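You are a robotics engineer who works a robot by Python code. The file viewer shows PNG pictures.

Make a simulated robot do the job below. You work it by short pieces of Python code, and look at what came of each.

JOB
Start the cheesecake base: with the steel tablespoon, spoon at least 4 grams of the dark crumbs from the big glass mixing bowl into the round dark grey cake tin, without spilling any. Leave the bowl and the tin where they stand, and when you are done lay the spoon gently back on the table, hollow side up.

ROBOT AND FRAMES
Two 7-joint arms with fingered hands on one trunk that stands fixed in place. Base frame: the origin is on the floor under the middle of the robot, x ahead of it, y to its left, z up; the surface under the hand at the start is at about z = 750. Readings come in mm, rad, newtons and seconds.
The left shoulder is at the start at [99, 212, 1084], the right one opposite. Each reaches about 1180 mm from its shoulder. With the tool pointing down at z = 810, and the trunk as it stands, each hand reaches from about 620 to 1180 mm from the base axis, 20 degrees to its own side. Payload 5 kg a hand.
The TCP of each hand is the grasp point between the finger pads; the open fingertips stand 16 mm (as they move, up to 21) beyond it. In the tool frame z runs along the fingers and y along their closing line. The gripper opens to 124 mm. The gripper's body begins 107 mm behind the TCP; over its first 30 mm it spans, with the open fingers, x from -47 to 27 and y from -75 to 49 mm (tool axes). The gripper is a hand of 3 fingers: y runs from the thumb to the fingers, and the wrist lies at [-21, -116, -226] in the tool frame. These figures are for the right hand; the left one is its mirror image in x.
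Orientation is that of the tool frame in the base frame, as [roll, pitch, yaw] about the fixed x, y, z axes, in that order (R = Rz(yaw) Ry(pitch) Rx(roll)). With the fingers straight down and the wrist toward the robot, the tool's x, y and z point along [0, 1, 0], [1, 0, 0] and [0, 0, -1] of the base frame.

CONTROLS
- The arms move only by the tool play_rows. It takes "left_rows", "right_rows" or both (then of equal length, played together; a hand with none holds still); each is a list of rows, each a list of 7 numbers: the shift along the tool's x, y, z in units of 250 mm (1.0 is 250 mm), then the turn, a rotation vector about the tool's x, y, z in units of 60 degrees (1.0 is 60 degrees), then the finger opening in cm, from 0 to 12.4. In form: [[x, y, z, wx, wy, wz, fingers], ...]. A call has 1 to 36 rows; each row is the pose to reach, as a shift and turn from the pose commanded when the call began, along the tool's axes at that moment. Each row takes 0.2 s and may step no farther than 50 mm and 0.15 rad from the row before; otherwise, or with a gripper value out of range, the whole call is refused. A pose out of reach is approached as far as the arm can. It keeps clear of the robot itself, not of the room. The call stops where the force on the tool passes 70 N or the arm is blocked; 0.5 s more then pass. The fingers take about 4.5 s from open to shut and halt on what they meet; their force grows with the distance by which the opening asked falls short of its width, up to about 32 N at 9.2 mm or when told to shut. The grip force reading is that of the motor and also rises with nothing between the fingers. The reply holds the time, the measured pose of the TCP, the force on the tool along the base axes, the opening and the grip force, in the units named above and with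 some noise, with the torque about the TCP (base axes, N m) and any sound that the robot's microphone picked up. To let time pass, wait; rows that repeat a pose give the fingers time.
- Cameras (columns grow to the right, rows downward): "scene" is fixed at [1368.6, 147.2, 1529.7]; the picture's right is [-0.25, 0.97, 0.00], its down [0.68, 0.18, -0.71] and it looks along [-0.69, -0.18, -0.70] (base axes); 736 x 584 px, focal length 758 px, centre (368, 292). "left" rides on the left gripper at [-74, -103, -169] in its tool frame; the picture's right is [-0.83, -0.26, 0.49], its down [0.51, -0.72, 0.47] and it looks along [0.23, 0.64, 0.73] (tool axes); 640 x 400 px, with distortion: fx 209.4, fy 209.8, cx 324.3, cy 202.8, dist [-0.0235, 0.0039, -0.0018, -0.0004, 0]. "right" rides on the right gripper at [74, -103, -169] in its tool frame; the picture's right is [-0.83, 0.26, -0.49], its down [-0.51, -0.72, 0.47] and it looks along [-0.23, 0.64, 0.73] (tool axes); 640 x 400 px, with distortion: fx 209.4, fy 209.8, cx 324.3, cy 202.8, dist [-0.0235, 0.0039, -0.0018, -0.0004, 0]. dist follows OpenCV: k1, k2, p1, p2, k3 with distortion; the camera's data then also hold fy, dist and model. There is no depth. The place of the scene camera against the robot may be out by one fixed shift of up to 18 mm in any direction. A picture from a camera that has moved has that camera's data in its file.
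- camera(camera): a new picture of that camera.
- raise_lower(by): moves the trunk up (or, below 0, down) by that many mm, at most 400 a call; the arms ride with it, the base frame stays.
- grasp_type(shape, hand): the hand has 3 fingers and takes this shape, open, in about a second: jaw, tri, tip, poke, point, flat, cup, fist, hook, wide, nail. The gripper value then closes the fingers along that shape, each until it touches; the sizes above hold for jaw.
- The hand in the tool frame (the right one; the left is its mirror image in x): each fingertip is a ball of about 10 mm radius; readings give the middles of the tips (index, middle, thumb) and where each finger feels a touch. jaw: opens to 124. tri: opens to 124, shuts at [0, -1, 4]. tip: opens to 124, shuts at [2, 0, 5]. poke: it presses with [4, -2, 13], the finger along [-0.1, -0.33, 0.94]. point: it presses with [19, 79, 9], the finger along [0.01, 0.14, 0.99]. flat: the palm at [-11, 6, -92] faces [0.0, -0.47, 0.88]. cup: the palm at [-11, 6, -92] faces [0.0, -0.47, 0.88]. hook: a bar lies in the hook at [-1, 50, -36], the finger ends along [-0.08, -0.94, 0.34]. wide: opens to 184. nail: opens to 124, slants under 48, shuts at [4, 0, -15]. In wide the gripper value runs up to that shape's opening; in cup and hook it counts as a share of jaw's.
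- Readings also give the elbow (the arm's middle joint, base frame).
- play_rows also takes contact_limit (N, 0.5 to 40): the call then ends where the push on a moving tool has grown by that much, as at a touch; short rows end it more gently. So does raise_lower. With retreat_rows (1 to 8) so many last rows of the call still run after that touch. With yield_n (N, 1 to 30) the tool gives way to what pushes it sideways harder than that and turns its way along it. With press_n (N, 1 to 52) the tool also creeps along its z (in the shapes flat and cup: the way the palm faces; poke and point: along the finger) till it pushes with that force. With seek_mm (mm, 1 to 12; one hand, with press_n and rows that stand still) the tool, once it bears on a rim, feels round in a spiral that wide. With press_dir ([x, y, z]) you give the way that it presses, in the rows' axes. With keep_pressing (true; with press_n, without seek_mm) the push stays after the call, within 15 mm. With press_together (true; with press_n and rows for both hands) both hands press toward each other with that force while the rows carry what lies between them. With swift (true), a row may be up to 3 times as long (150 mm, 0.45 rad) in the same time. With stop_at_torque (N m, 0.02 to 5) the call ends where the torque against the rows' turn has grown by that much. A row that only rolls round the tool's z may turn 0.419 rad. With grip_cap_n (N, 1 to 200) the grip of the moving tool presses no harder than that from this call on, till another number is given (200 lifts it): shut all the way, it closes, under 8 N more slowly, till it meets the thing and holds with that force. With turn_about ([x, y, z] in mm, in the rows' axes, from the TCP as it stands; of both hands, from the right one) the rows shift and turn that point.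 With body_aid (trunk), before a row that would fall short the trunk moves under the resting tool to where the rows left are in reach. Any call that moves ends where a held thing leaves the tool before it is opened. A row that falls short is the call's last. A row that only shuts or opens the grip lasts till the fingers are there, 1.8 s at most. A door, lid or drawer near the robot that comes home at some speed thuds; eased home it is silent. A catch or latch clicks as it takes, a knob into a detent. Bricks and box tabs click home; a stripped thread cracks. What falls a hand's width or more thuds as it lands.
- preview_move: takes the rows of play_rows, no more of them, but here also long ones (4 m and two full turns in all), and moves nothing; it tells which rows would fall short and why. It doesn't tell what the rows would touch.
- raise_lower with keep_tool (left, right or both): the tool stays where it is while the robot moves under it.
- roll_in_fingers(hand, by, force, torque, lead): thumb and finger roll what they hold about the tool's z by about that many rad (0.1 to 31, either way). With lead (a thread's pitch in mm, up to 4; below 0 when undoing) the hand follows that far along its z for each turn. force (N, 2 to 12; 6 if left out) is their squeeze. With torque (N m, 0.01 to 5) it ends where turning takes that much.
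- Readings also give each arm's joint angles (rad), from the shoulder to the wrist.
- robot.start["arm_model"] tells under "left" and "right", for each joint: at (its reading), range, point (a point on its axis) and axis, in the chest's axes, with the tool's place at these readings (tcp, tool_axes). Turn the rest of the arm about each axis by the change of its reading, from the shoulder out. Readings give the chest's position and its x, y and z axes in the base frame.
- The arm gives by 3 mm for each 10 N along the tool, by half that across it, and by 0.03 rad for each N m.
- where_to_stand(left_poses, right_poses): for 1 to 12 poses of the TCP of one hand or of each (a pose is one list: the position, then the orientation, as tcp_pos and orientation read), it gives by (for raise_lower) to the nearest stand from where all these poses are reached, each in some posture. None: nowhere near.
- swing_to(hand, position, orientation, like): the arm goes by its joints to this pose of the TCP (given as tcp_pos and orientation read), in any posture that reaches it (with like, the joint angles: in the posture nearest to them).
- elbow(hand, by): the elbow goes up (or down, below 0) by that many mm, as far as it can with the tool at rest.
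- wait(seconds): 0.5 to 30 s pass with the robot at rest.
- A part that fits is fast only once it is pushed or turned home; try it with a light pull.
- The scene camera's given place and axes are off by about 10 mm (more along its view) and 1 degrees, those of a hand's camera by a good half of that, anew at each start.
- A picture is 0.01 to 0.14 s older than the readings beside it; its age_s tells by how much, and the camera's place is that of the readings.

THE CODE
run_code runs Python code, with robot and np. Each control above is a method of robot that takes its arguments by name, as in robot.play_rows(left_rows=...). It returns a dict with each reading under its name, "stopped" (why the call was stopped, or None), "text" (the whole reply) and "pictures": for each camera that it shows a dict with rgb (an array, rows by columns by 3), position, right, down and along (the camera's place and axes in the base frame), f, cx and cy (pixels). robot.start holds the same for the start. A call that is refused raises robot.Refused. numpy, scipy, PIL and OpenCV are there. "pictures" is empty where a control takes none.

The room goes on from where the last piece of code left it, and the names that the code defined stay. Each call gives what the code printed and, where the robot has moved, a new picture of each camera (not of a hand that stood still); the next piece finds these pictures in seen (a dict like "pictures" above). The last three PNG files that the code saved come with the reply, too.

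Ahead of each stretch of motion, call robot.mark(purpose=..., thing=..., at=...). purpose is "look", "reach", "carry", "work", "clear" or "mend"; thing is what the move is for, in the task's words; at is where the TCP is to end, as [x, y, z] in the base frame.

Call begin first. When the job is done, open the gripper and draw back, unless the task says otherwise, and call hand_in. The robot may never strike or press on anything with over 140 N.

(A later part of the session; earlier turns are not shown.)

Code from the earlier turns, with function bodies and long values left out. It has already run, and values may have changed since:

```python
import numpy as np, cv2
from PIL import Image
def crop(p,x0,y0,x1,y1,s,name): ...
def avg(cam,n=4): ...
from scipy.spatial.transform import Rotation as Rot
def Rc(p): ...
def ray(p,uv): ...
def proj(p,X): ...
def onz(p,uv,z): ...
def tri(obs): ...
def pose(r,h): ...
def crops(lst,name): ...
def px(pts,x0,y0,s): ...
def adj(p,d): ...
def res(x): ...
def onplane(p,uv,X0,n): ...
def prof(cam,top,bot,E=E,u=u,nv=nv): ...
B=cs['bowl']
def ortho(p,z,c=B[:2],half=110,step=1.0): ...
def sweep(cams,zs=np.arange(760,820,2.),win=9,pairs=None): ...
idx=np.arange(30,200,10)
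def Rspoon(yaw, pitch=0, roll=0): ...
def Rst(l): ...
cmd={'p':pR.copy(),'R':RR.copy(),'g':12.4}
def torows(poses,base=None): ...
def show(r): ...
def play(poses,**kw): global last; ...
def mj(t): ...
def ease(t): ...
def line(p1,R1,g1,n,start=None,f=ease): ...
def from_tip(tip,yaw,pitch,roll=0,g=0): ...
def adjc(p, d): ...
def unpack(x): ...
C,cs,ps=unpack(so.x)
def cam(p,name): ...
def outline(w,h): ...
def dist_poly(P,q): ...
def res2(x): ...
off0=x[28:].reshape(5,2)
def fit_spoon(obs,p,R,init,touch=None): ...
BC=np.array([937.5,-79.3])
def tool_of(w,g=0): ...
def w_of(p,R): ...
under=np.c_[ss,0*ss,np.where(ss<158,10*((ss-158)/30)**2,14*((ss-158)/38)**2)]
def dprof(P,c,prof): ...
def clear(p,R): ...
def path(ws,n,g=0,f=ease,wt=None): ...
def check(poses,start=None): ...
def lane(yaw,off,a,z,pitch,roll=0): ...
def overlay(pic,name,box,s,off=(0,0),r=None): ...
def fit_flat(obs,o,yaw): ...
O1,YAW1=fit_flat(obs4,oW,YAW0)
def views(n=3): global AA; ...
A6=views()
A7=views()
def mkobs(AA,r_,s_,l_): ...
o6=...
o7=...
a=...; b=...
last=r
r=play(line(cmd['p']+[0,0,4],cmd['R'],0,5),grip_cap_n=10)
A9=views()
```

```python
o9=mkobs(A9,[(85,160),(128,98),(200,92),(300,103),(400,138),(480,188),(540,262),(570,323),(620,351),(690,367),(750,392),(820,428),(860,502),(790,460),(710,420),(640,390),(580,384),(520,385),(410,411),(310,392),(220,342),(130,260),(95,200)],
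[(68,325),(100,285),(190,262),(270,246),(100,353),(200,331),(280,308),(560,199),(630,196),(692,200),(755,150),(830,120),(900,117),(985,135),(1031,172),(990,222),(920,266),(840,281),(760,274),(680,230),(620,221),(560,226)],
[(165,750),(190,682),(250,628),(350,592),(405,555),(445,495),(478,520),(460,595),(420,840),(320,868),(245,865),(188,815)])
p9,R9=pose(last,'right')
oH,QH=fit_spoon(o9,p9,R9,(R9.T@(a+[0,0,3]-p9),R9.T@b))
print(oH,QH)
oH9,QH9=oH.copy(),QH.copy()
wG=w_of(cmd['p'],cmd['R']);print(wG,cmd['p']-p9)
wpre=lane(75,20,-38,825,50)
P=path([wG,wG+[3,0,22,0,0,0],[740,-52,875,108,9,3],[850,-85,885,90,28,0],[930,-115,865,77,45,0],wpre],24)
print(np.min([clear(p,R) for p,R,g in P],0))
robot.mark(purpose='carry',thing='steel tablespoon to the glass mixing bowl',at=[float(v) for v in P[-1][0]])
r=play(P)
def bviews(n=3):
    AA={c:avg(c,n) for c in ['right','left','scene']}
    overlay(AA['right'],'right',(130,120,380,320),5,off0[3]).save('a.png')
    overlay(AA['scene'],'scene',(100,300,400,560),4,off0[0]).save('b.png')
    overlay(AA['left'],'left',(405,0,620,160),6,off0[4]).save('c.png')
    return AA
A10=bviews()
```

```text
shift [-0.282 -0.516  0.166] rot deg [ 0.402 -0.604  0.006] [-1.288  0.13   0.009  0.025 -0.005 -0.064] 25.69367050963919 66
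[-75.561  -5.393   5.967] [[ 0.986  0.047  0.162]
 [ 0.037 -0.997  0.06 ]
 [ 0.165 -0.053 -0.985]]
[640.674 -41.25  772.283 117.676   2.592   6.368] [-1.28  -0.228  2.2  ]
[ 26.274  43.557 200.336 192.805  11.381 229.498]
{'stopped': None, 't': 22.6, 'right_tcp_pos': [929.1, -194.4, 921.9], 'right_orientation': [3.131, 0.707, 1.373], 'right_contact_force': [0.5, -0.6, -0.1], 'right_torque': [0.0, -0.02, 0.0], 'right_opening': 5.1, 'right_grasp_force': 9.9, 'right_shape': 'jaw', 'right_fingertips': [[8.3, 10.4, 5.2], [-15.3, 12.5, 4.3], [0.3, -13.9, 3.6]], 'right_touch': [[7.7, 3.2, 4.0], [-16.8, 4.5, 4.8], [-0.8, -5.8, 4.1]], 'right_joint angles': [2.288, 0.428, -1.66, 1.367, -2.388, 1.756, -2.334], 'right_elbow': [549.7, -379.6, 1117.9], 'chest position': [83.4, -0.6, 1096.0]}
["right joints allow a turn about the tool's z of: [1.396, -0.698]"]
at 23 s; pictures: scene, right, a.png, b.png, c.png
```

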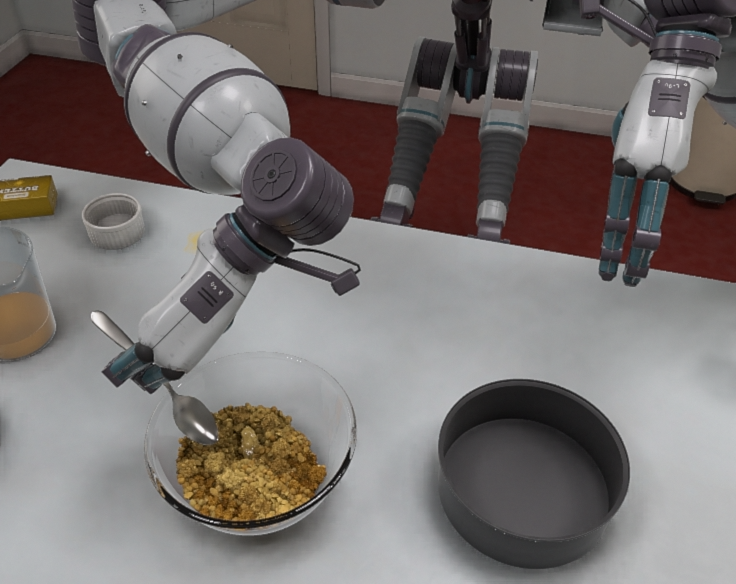

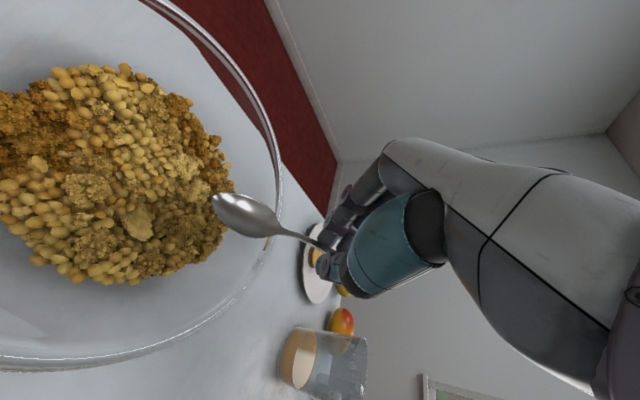

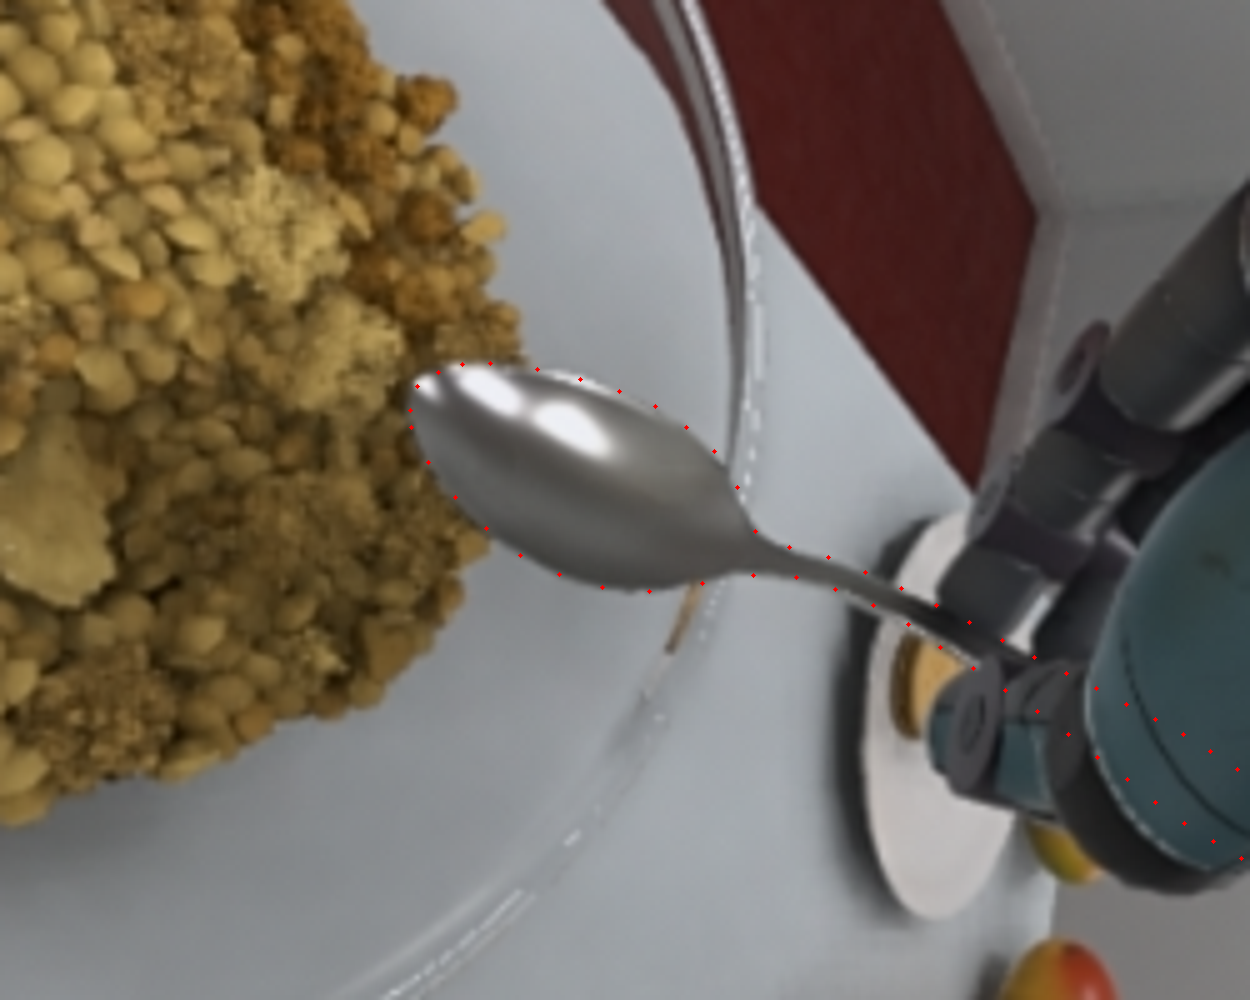

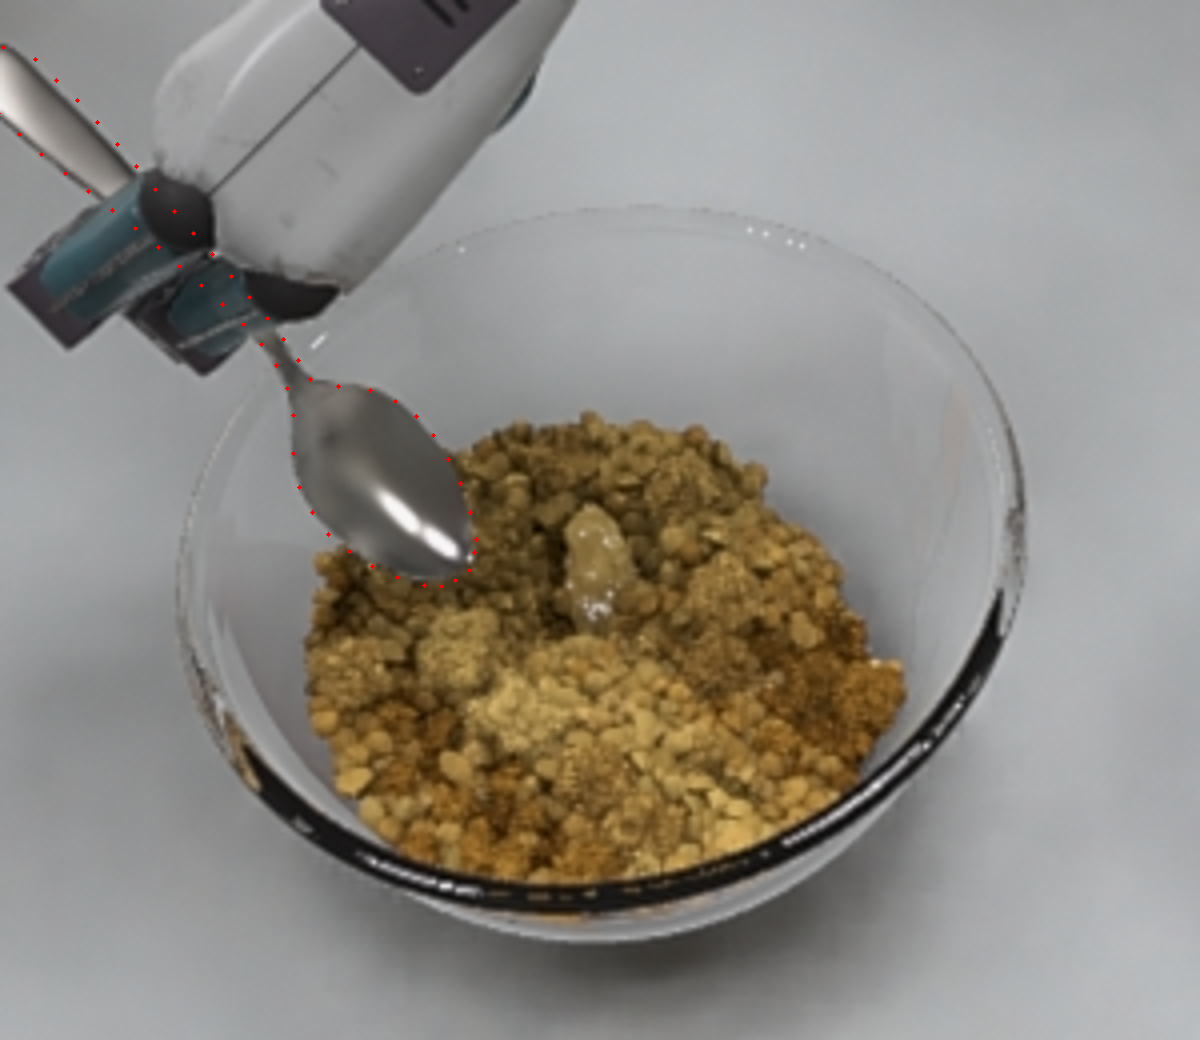

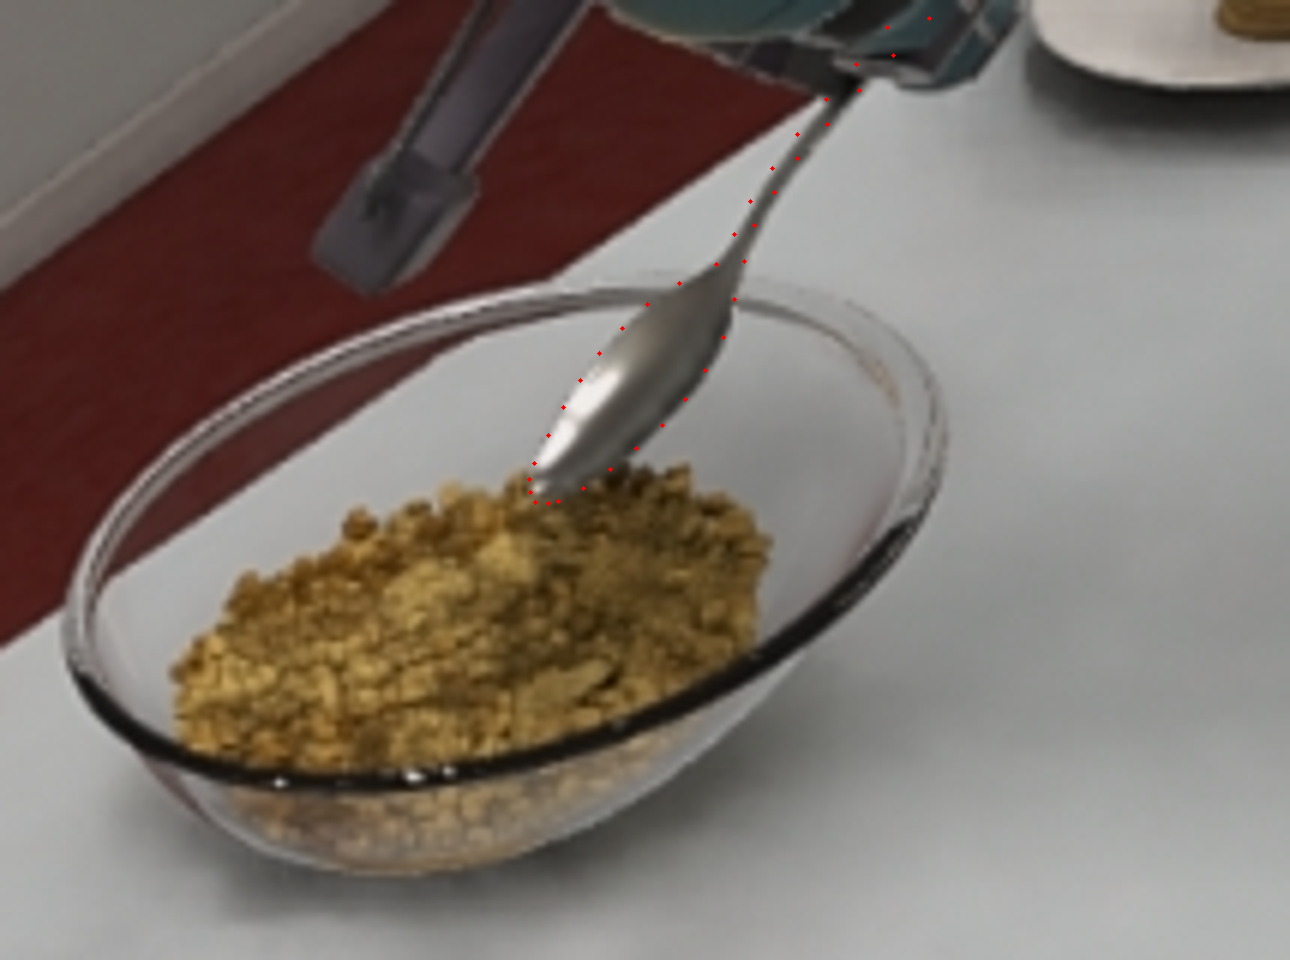

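```python
cr=cam(A10['right'],'right')
print(w_of(*pose(last,'right')),cmd['p']-pose(last,'right')[0])
H,Q=sweep([C['left'],C['scene'],C['right'],cr],win=7)
print('y   ',' '.join('%4d'%v for v in (B[1]+110-idx).round()))
for i in idx: print('%4d'%round(B[0]+110-i),' '.join('%4d'%H[i,j] if Q[i,j]>.25 else '   .' for j in idx))
im=np.array(Image.fromarray(A10['right']['rgb']).crop((0,0,330,400)).resize((990,1200),Image.BICUBIC))
th=np.linspace(0,2*np.pi,120)
for rr,zz,col in [(112,848.5,(255,0,0))]:
    X=np.c_[BC[0]+rr*np.cos(th),BC[1]+rr*np.sin(th),zz+0*th];ok=((X-cr['position'])@cr['along'])>50
    for q in (proj(cr,X[ok])+.5)*3: cv2.circle(im,(int(q[0]),int(q[1])),2,col,-1)
Image.fromarray(im).save('a.png')
rows=[np.hstack([ortho(c,float(z),step=.35) for c in [C['scene'],cr]]) for z in [780,792]]
Image.fromarray(np.vstack(rows)).save('b.png')
```

```text
[ 947.028 -120.484  825.389   75.196   49.918    0.204] [-0.274 -0.495 -0.278]
y       1   -9  -19  -29  -39  -49  -59  -69  -79  -89  -99 -109 -119 -129 -139 -149 -159
1015    .    .    .    .    .  794  794  794  792  792  790  792  792    .    .    .    .
1005    .    .    .  790  796  796  794  792  792  792  790  792  794  792  788    .    .
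 995    .    .  790  790  790  794  796  792  792  792  790  788  792  792  792  790    .
 985    .    .  792  790  792  792  794  792  792  794  796  792  790  792  792  794    .
 975    .    .  792  790  790  792  794  794  792  796  796  796  794  794  794  796    .
 965    .  786  786  784  790  786  794  794  792  796  796  798  798  796  796  798  800
 955    .  786  784  782  786  786  786  786  786  792  792  798  798  798  796  798  800
 945    .  780  782  780  778  782  782  782  784  784  790  790  798  798  798    .    .
 935    .  780  780  778  776  798  782  782  782  780  782  782  800  798  798    .    .
 925    .  780  778  778  776  788  788  786    .  778  776  774  782  798  798  798    .
 915    .    .  780  778  778  788  790  790    .  774  774  776    .  798  798  804  804
 905    .    .    .  778  776  788  788  790  790    .    .  786  786  786    .  804  802
 895    .    .    .    .  776    .  788  790  790    .    .  786  786  786  798    .    .
 885    .    .    .    .    .  778  778    .    .    .  790  790  788    .  796    .    .
 875    .    .    .    .    .  776  778  784    .  792  792  792  792    .    .    .    .
 865    .    .    .    .    .    .    .  786  786  786  790  792    .    .    .    .    .
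 855    .    .    .    .    .    .    .    .    .    .    .    .    .    .    .    .    .
at 23 s; pictures: a.png, b.png
```

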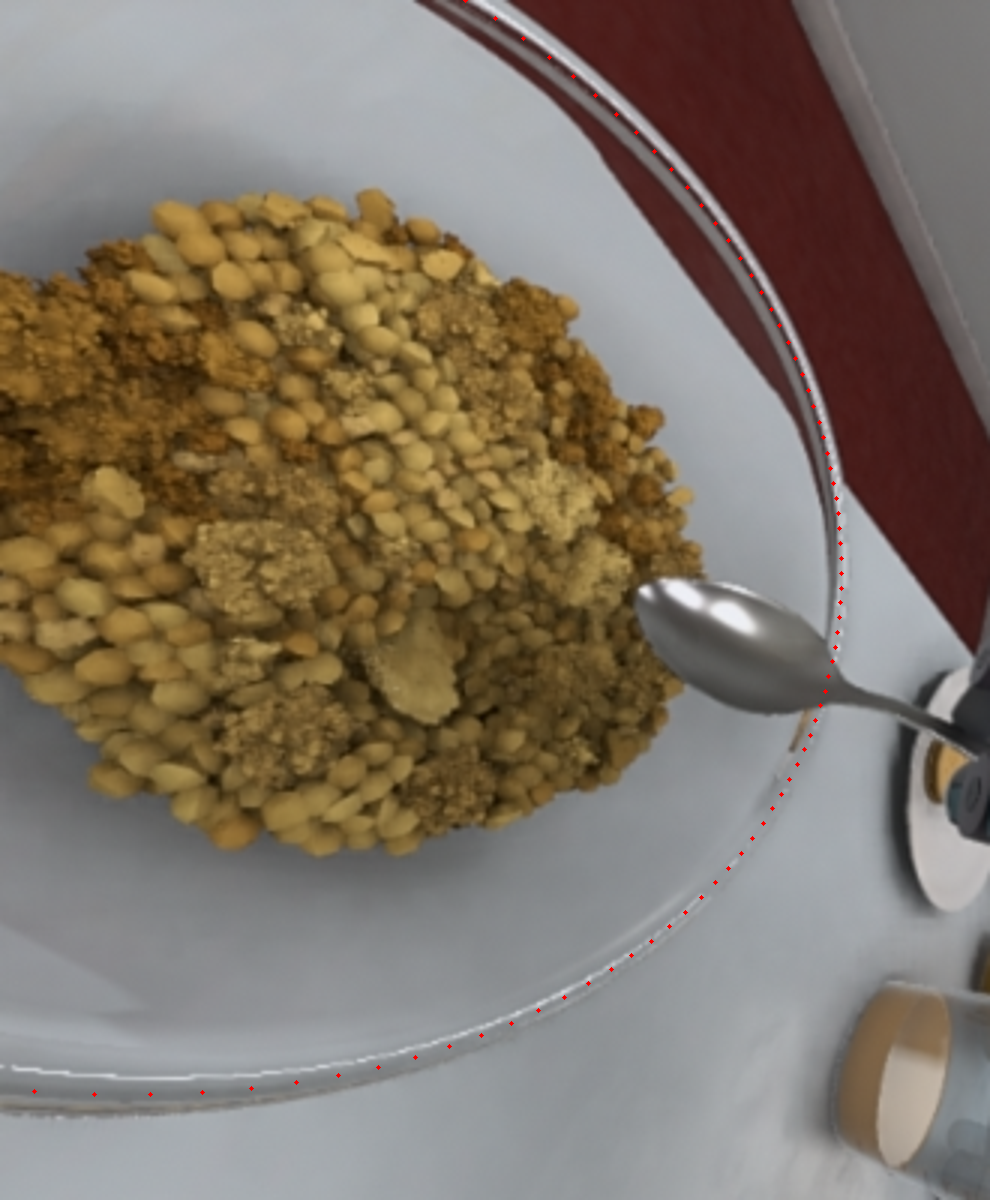

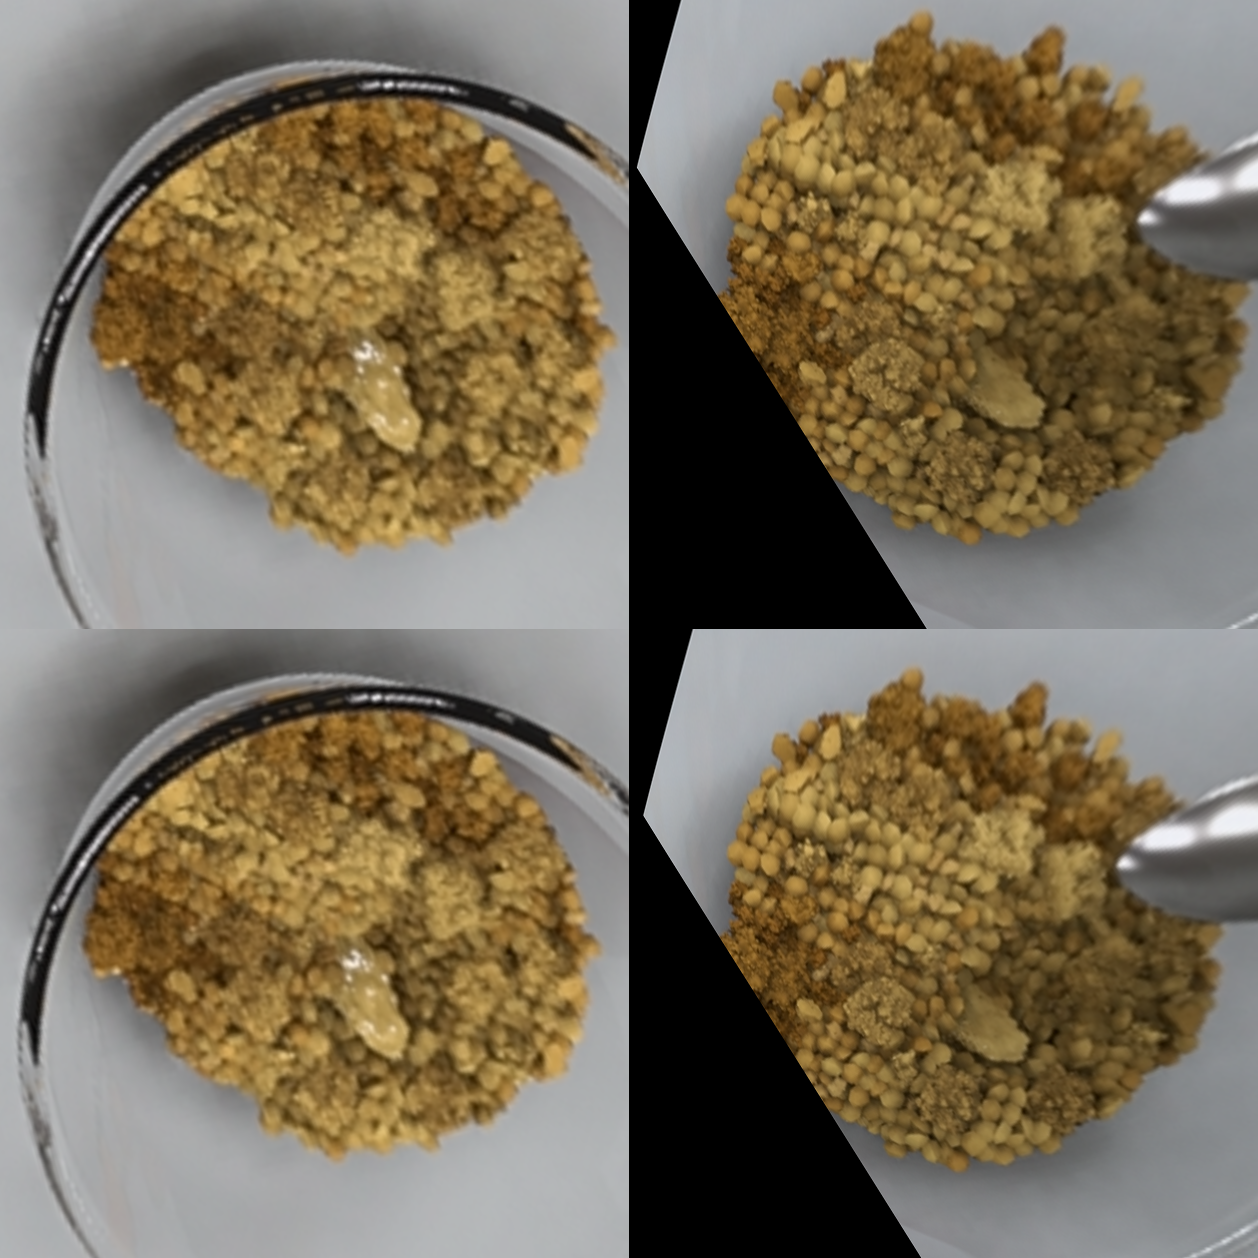

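```python
w=w_of(cmd['p'],cmd['R'])
P=path([w,lane(75,21,-18,796,50),lane(75,22,-5,782,47)],12)
check(P)
robot.mark(purpose='work',thing='scoop crumbs from the glass mixing bowl',at=[float(v) for v in P[-1][0]])
r=play(P,contact_limit=2.0)
A11=bviews()
```

```text
[ 947. -121.  824.   75.   50.    0.] step 1 0.000 [ 26.  49. 246. 192.  74. 229.]
[ 948. -119.  821.   75.   50.    0.] step 3 0.000 [ 27.  46. 244. 189.  71. 227.]
[ 948. -117.  817.   75.   50.    0.] step 5 0.000 [ 28.  42. 242. 184.  67. 224.]
[ 949. -113.  812.   75.   50.    0.] step 6 0.000 [ 29.  37. 239. 178.  62. 221.]
[ 951. -110.  806.   75.   50.    0.] step 7 0.000 [ 31.  32. 236. 171.  56. 217.]
[ 952. -106.  801.   75.   50.    0.] step 7 0.000 [ 33.  27. 233. 164.  50. 212.]
[ 953. -102.  795.   75.   50.    0.] step 7 0.000 [ 35.  23. 230. 157.  45. 208.]
[955. -98. 791.  75.  49.   0.] step 6 0.009 [ 33.  20. 227. 153.  40. 207.]
[956. -94. 787.  75.  49.   0.] step 5 0.016 [ 29.  17. 224. 150.  37. 208.]
[957. -92. 784.  75.  48.   0.] step 4 0.015 [ 27.  15. 223. 149.  34. 209.]
[957. -90. 783.  75.  47.   0.] step 3 0.010 [ 25.  14. 222. 148.  32. 210.]
[957. -90. 782.  75.  47.   0.] step 1 0.003 [ 25.  14. 221. 148.  32. 210.]
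{'stopped': None, 't': 25.8, 'right_tcp_pos': [939.0, -166.9, 872.7], 'right_orientation': [3.121, 0.662, 1.366], 'right_contact_force': [-0.4, 0.3, 0.3], 'right_torque': [0.0, 0.01, 0.04], 'right_opening': 5.1, 'right_grasp_force': 9.7, 'right_shape': 'jaw', 'right_fingertips': [[8.3, 10.5, 4.0], [-15.3, 12.5, 4.3], [0.3, -13.9, 3.6]], 'right_touch': [[7.4, 3.3, 3.8], [-15.7, 4.5, 5.1], [-0.3, -5.9, 4.2]], 'right_joint angles': [2.232, 0.387, -1.665, 1.326, -2.403, 1.705, -2.265], 'right_elbow': [555.6, -358.4, 1094.3], 'chest position': [83.7, -0.5, 1096.0]}
["right joints allow a turn about the tool's z of: [1.396, -0.698]"]
at 31 s; pictures: scene, right, a.png, b.png, c.png
```

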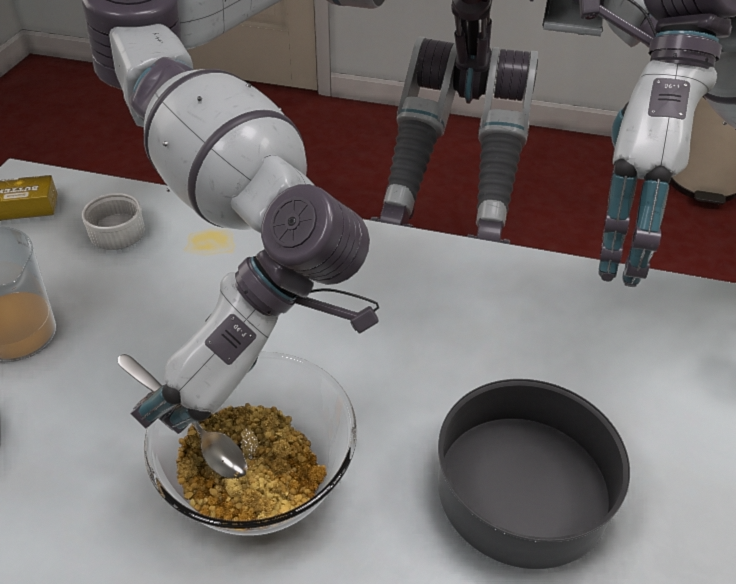

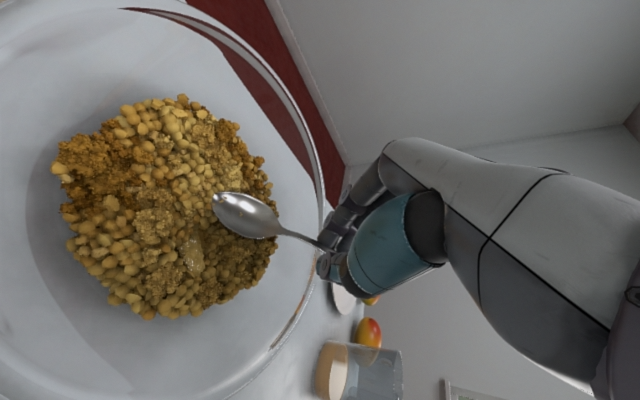

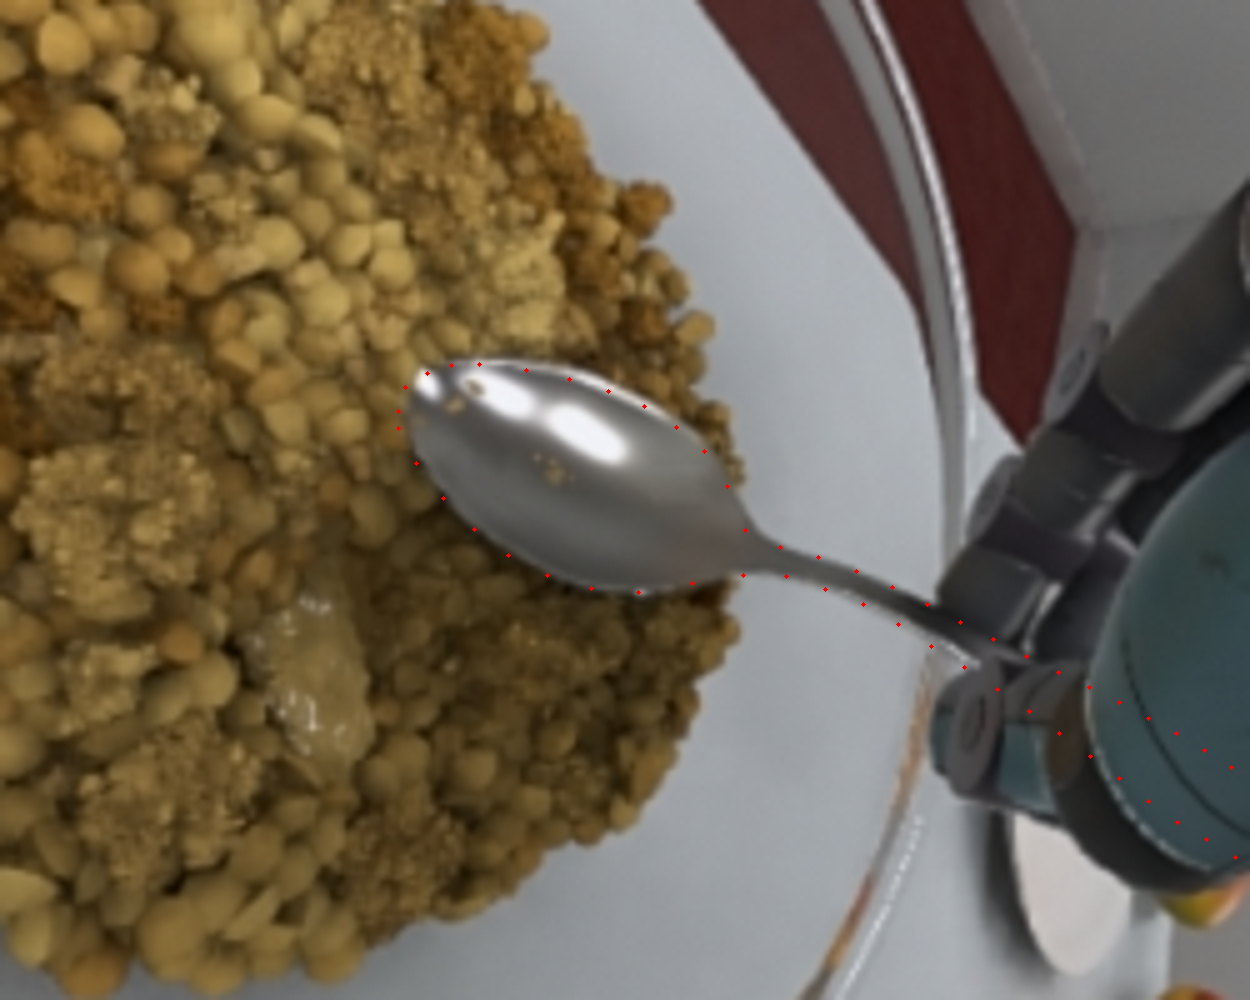

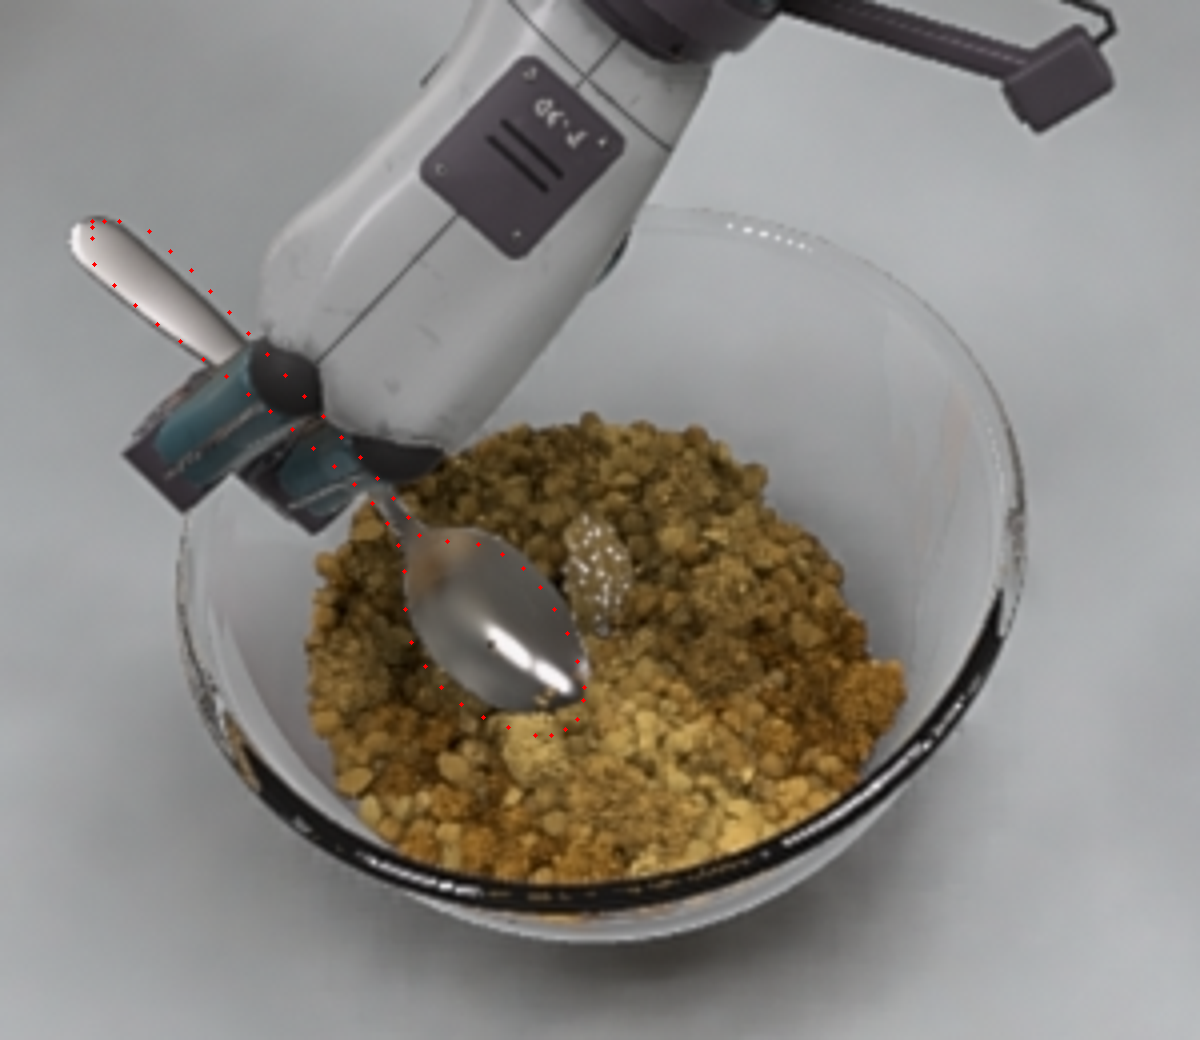

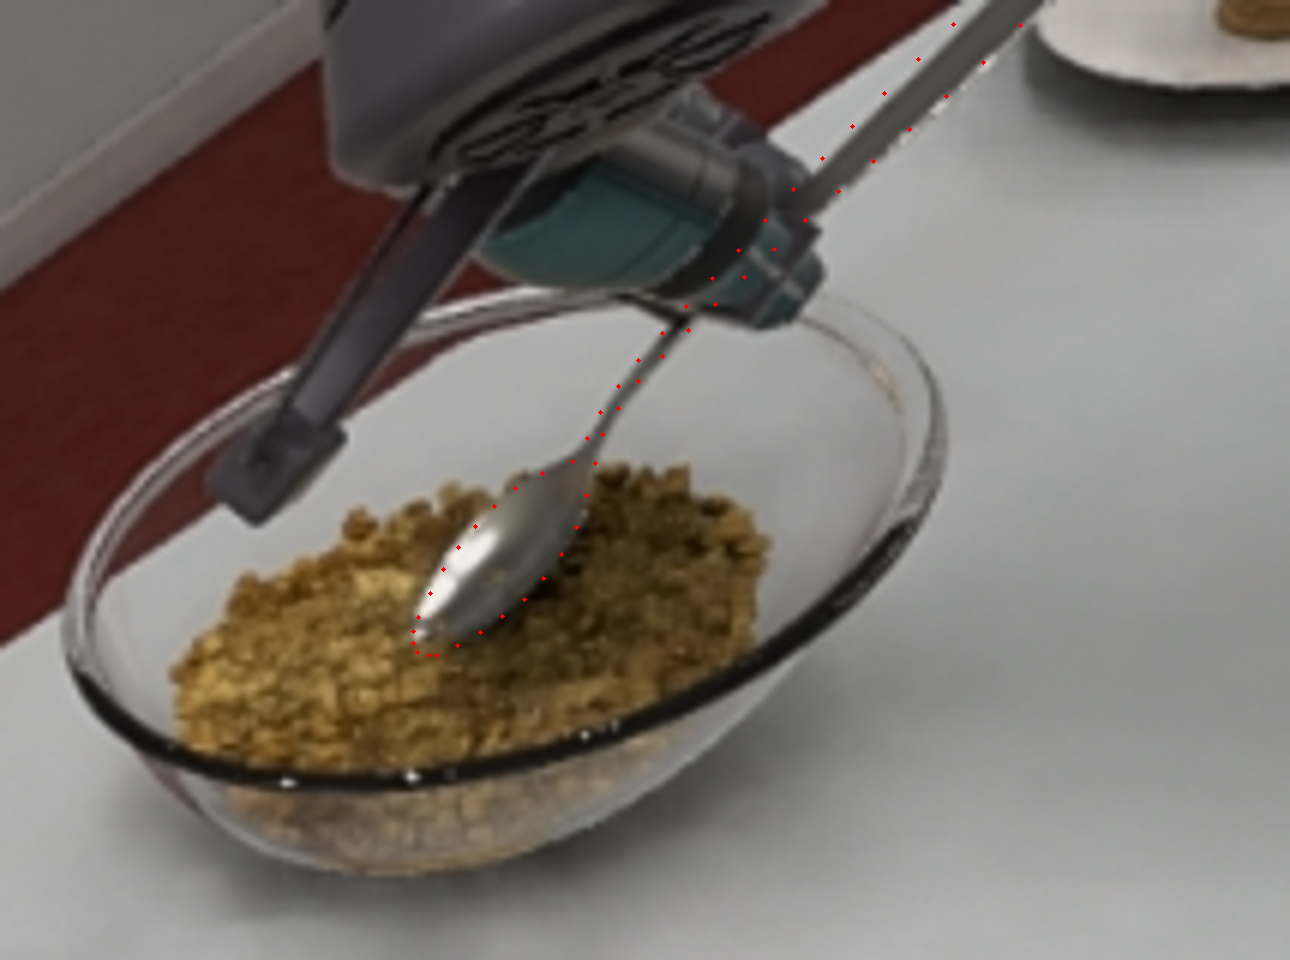

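```python
w=w_of(cmd['p'],cmd['R'])
P=path([w,lane(75,22,12,771,46),lane(75,22,32,768,40),lane(75,22,50,773,33)],14)
check(P)
r=play(P,contact_limit=2.5)
A12=bviews(1)
```

```text
[958. -89. 781.  75.  47.   0.] step 1 0.000 [ 24.  14. 221. 147.  31. 210.]
[958. -86. 779.  75.  47.   0.] step 3 0.001 [ 22.  14. 219. 144.  29. 207.]
[959. -83. 776.  75.  47.   0.] step 5 0.003 [ 19.  11. 216. 140.  26. 205.]
[961. -77. 773.  75.  46.   0.] step 6 0.007 [ 15.  10. 211. 135.  22. 202.]
[962. -72. 771.  75.  46.   0.] step 6 0.011 [ 13.  11. 206. 132.  20. 199.]
[964. -66. 769.  75.  44.   0.] step 5 0.025 [ 12.  11. 201. 131.  19. 200.]
[965. -60. 768.  75.  42.   0.] step 5 0.037 [ 11.  11. 196. 132.  18. 204.]
[967. -54. 768.  75.  40.   0.] step 5 0.038 [ 10.  12. 191. 135.  18. 208.]
[968. -49. 768.  75.  38.   0.] step 4 0.033 [ 11.  12. 187. 137.  18. 211.]
[969. -45. 769.  75.  37.   0.] step 3 0.030 [ 11.  12. 183. 139.  19. 215.]
[970. -41. 771.  75.  35.   0.] step 2 0.026 [ 12.  12. 180. 142.  20. 218.]
[971. -39. 772.  75.  34.   0.] step 1 0.020 [ 11.  13. 178. 144.  21. 221.]
[972. -37. 773.  75.  33.   0.] step 1 0.012 [ 10.  13. 176. 145.  22. 222.]
[972. -37. 773.  75.  33.   0.] step 0 0.004 [ 10.  13. 176. 146.  22. 223.]
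{'stopped': None, 't': 37.5, 'right_tcp_pos': [947.4, -132.6, 843.1], 'right_orientation': [3.108, 0.415, 1.359], 'right_contact_force': [-1.0, -0.9, 1.4], 'right_torque': [0.0, 0.01, 0.03], 'right_opening': 5.1, 'right_grasp_force': 9.7, 'right_shape': 'jaw', 'right_fingertips': [[8.0, 11.3, 5.2], [-15.3, 12.5, 4.3], [-0.5, -14.4, 3.3]], 'right_touch': [[7.7, 4.5, 4.9], [-15.8, 3.9, 3.5], [-0.5, -5.9, 3.7]], 'right_joint angles': [2.169, 0.421, -1.58, 1.356, -2.375, 1.578, -2.135], 'right_elbow': [552.3, -373.9, 1067.2], 'chest position': [83.6, -0.5, 1096.0]}
["right joints allow a turn about the tool's z of: [1.571, -0.698]"]
at 39 s; pictures: scene, right, a.png, b.png, c.png
```

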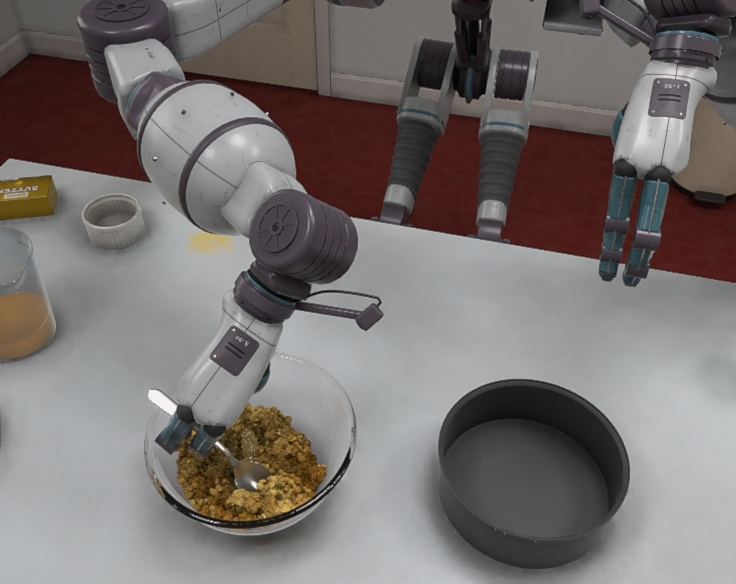

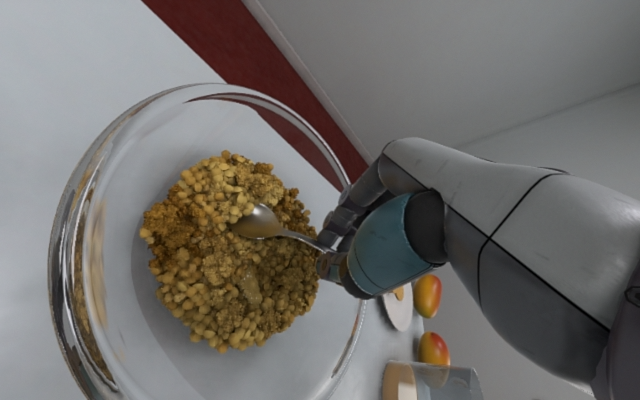

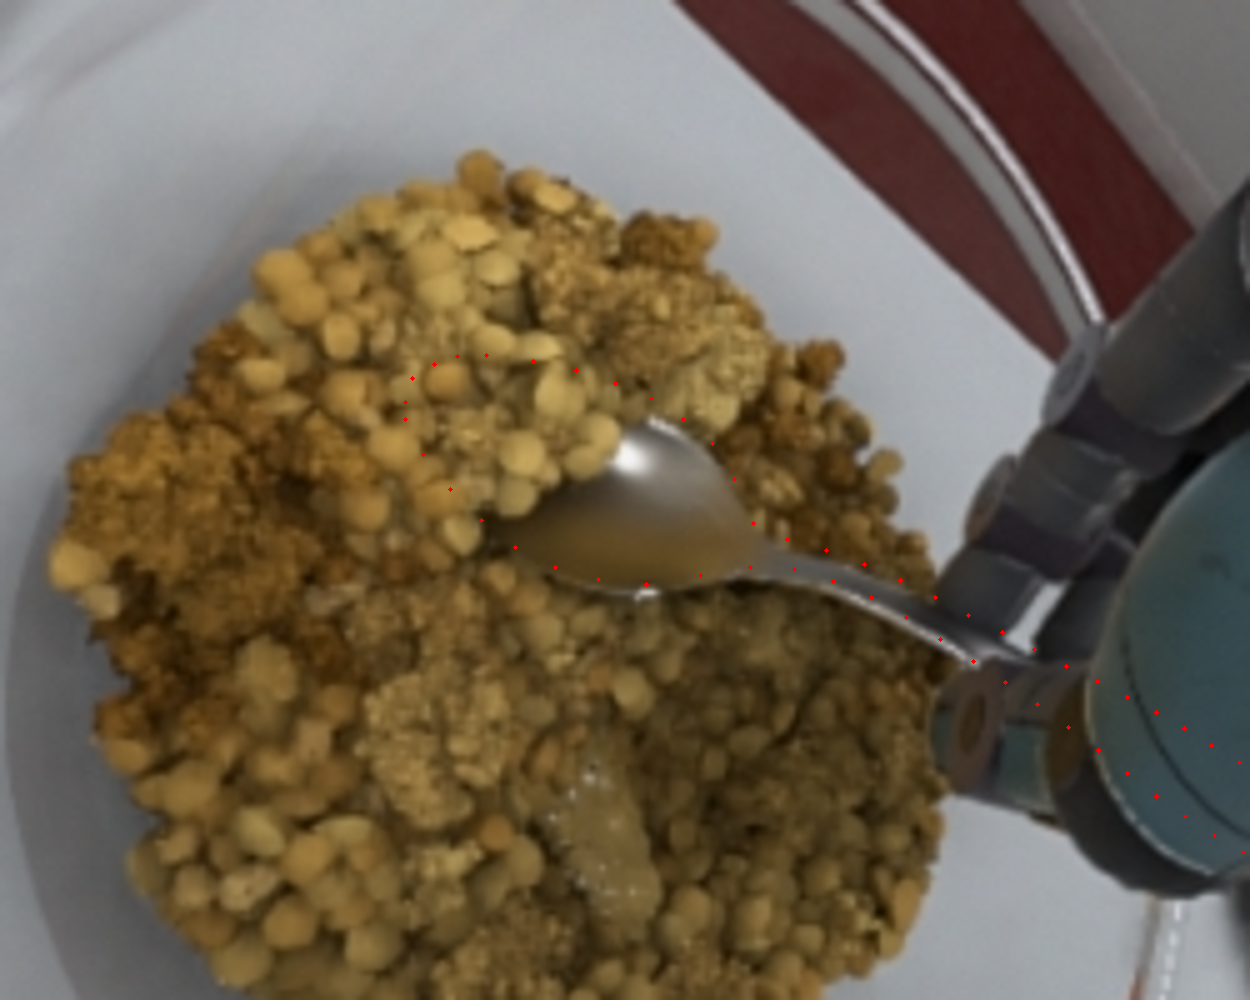

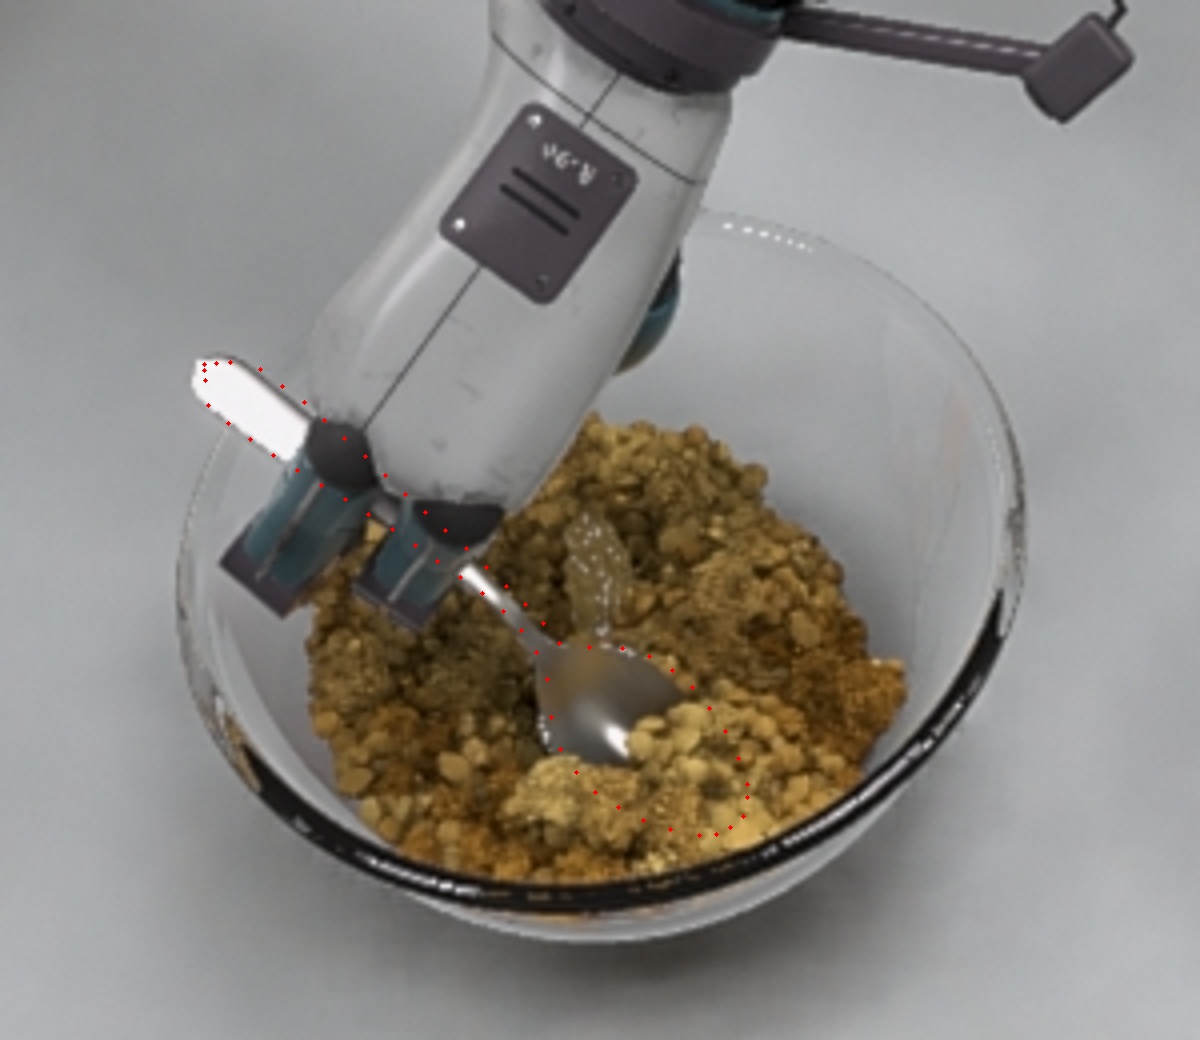

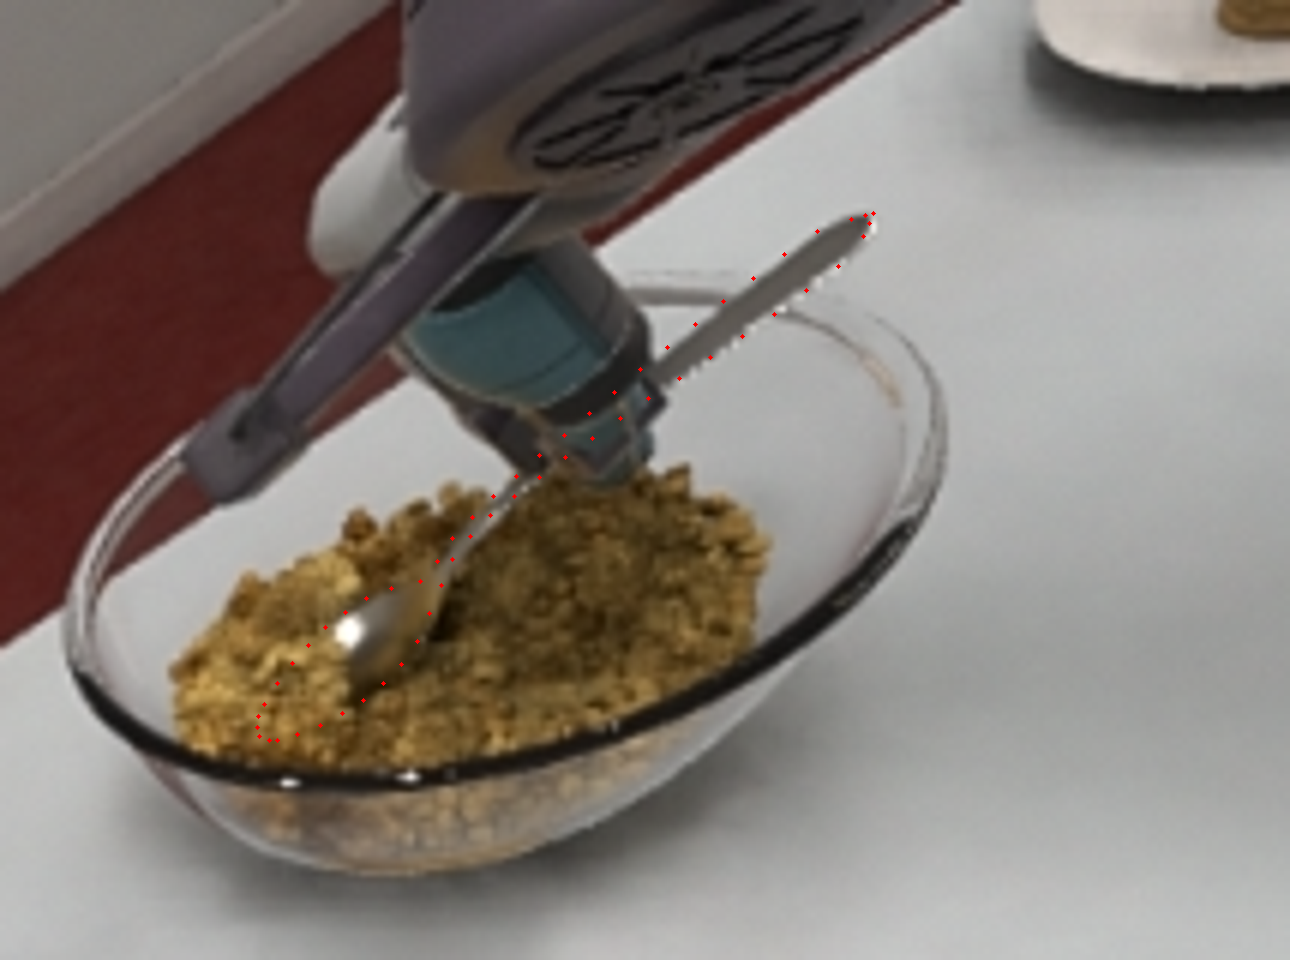

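```python
w=w_of(cmd['p'],cmd['R'])
ws=[w,lane(75,22,62,780,29),lane(75,21,70,792,24.5),lane(75,20,73,808,19),lane(75,18,73,828,13),lane(76,15,70,850,6),lane(77,12,64,875,0)]
P=path(ws,22,wt=[24,24,22,22,22,22])
check(P)
assert np.min([clear(p,R) for p,R,g in P],0)[:2].min()>4
robot.mark(purpose='work',thing='scoop crumbs from the glass mixing bowl',at=[float(v) for v in P[-1][0]])
r=play(P)
A13=bviews(1)
```

```text
Traceback (most recent call last):
  File "code31", line 4, in <module>
    P=path(ws,22,wt=[24,24,22,22,22,22])
  File "code18", line 24, in path
    d=np.r_[0,np.cumsum(wt)];d/=d[-1];sp=PI(d,ws)
                             ^^^^^^^^
numpy._core._exceptions._UFuncOutputCastingError: Cannot cast ufunc 'divide' output from dtype('float64') to dtype('int64') with casting rule 'same_kind'
at 39 s; pictures: none, as the robot has not moved
```

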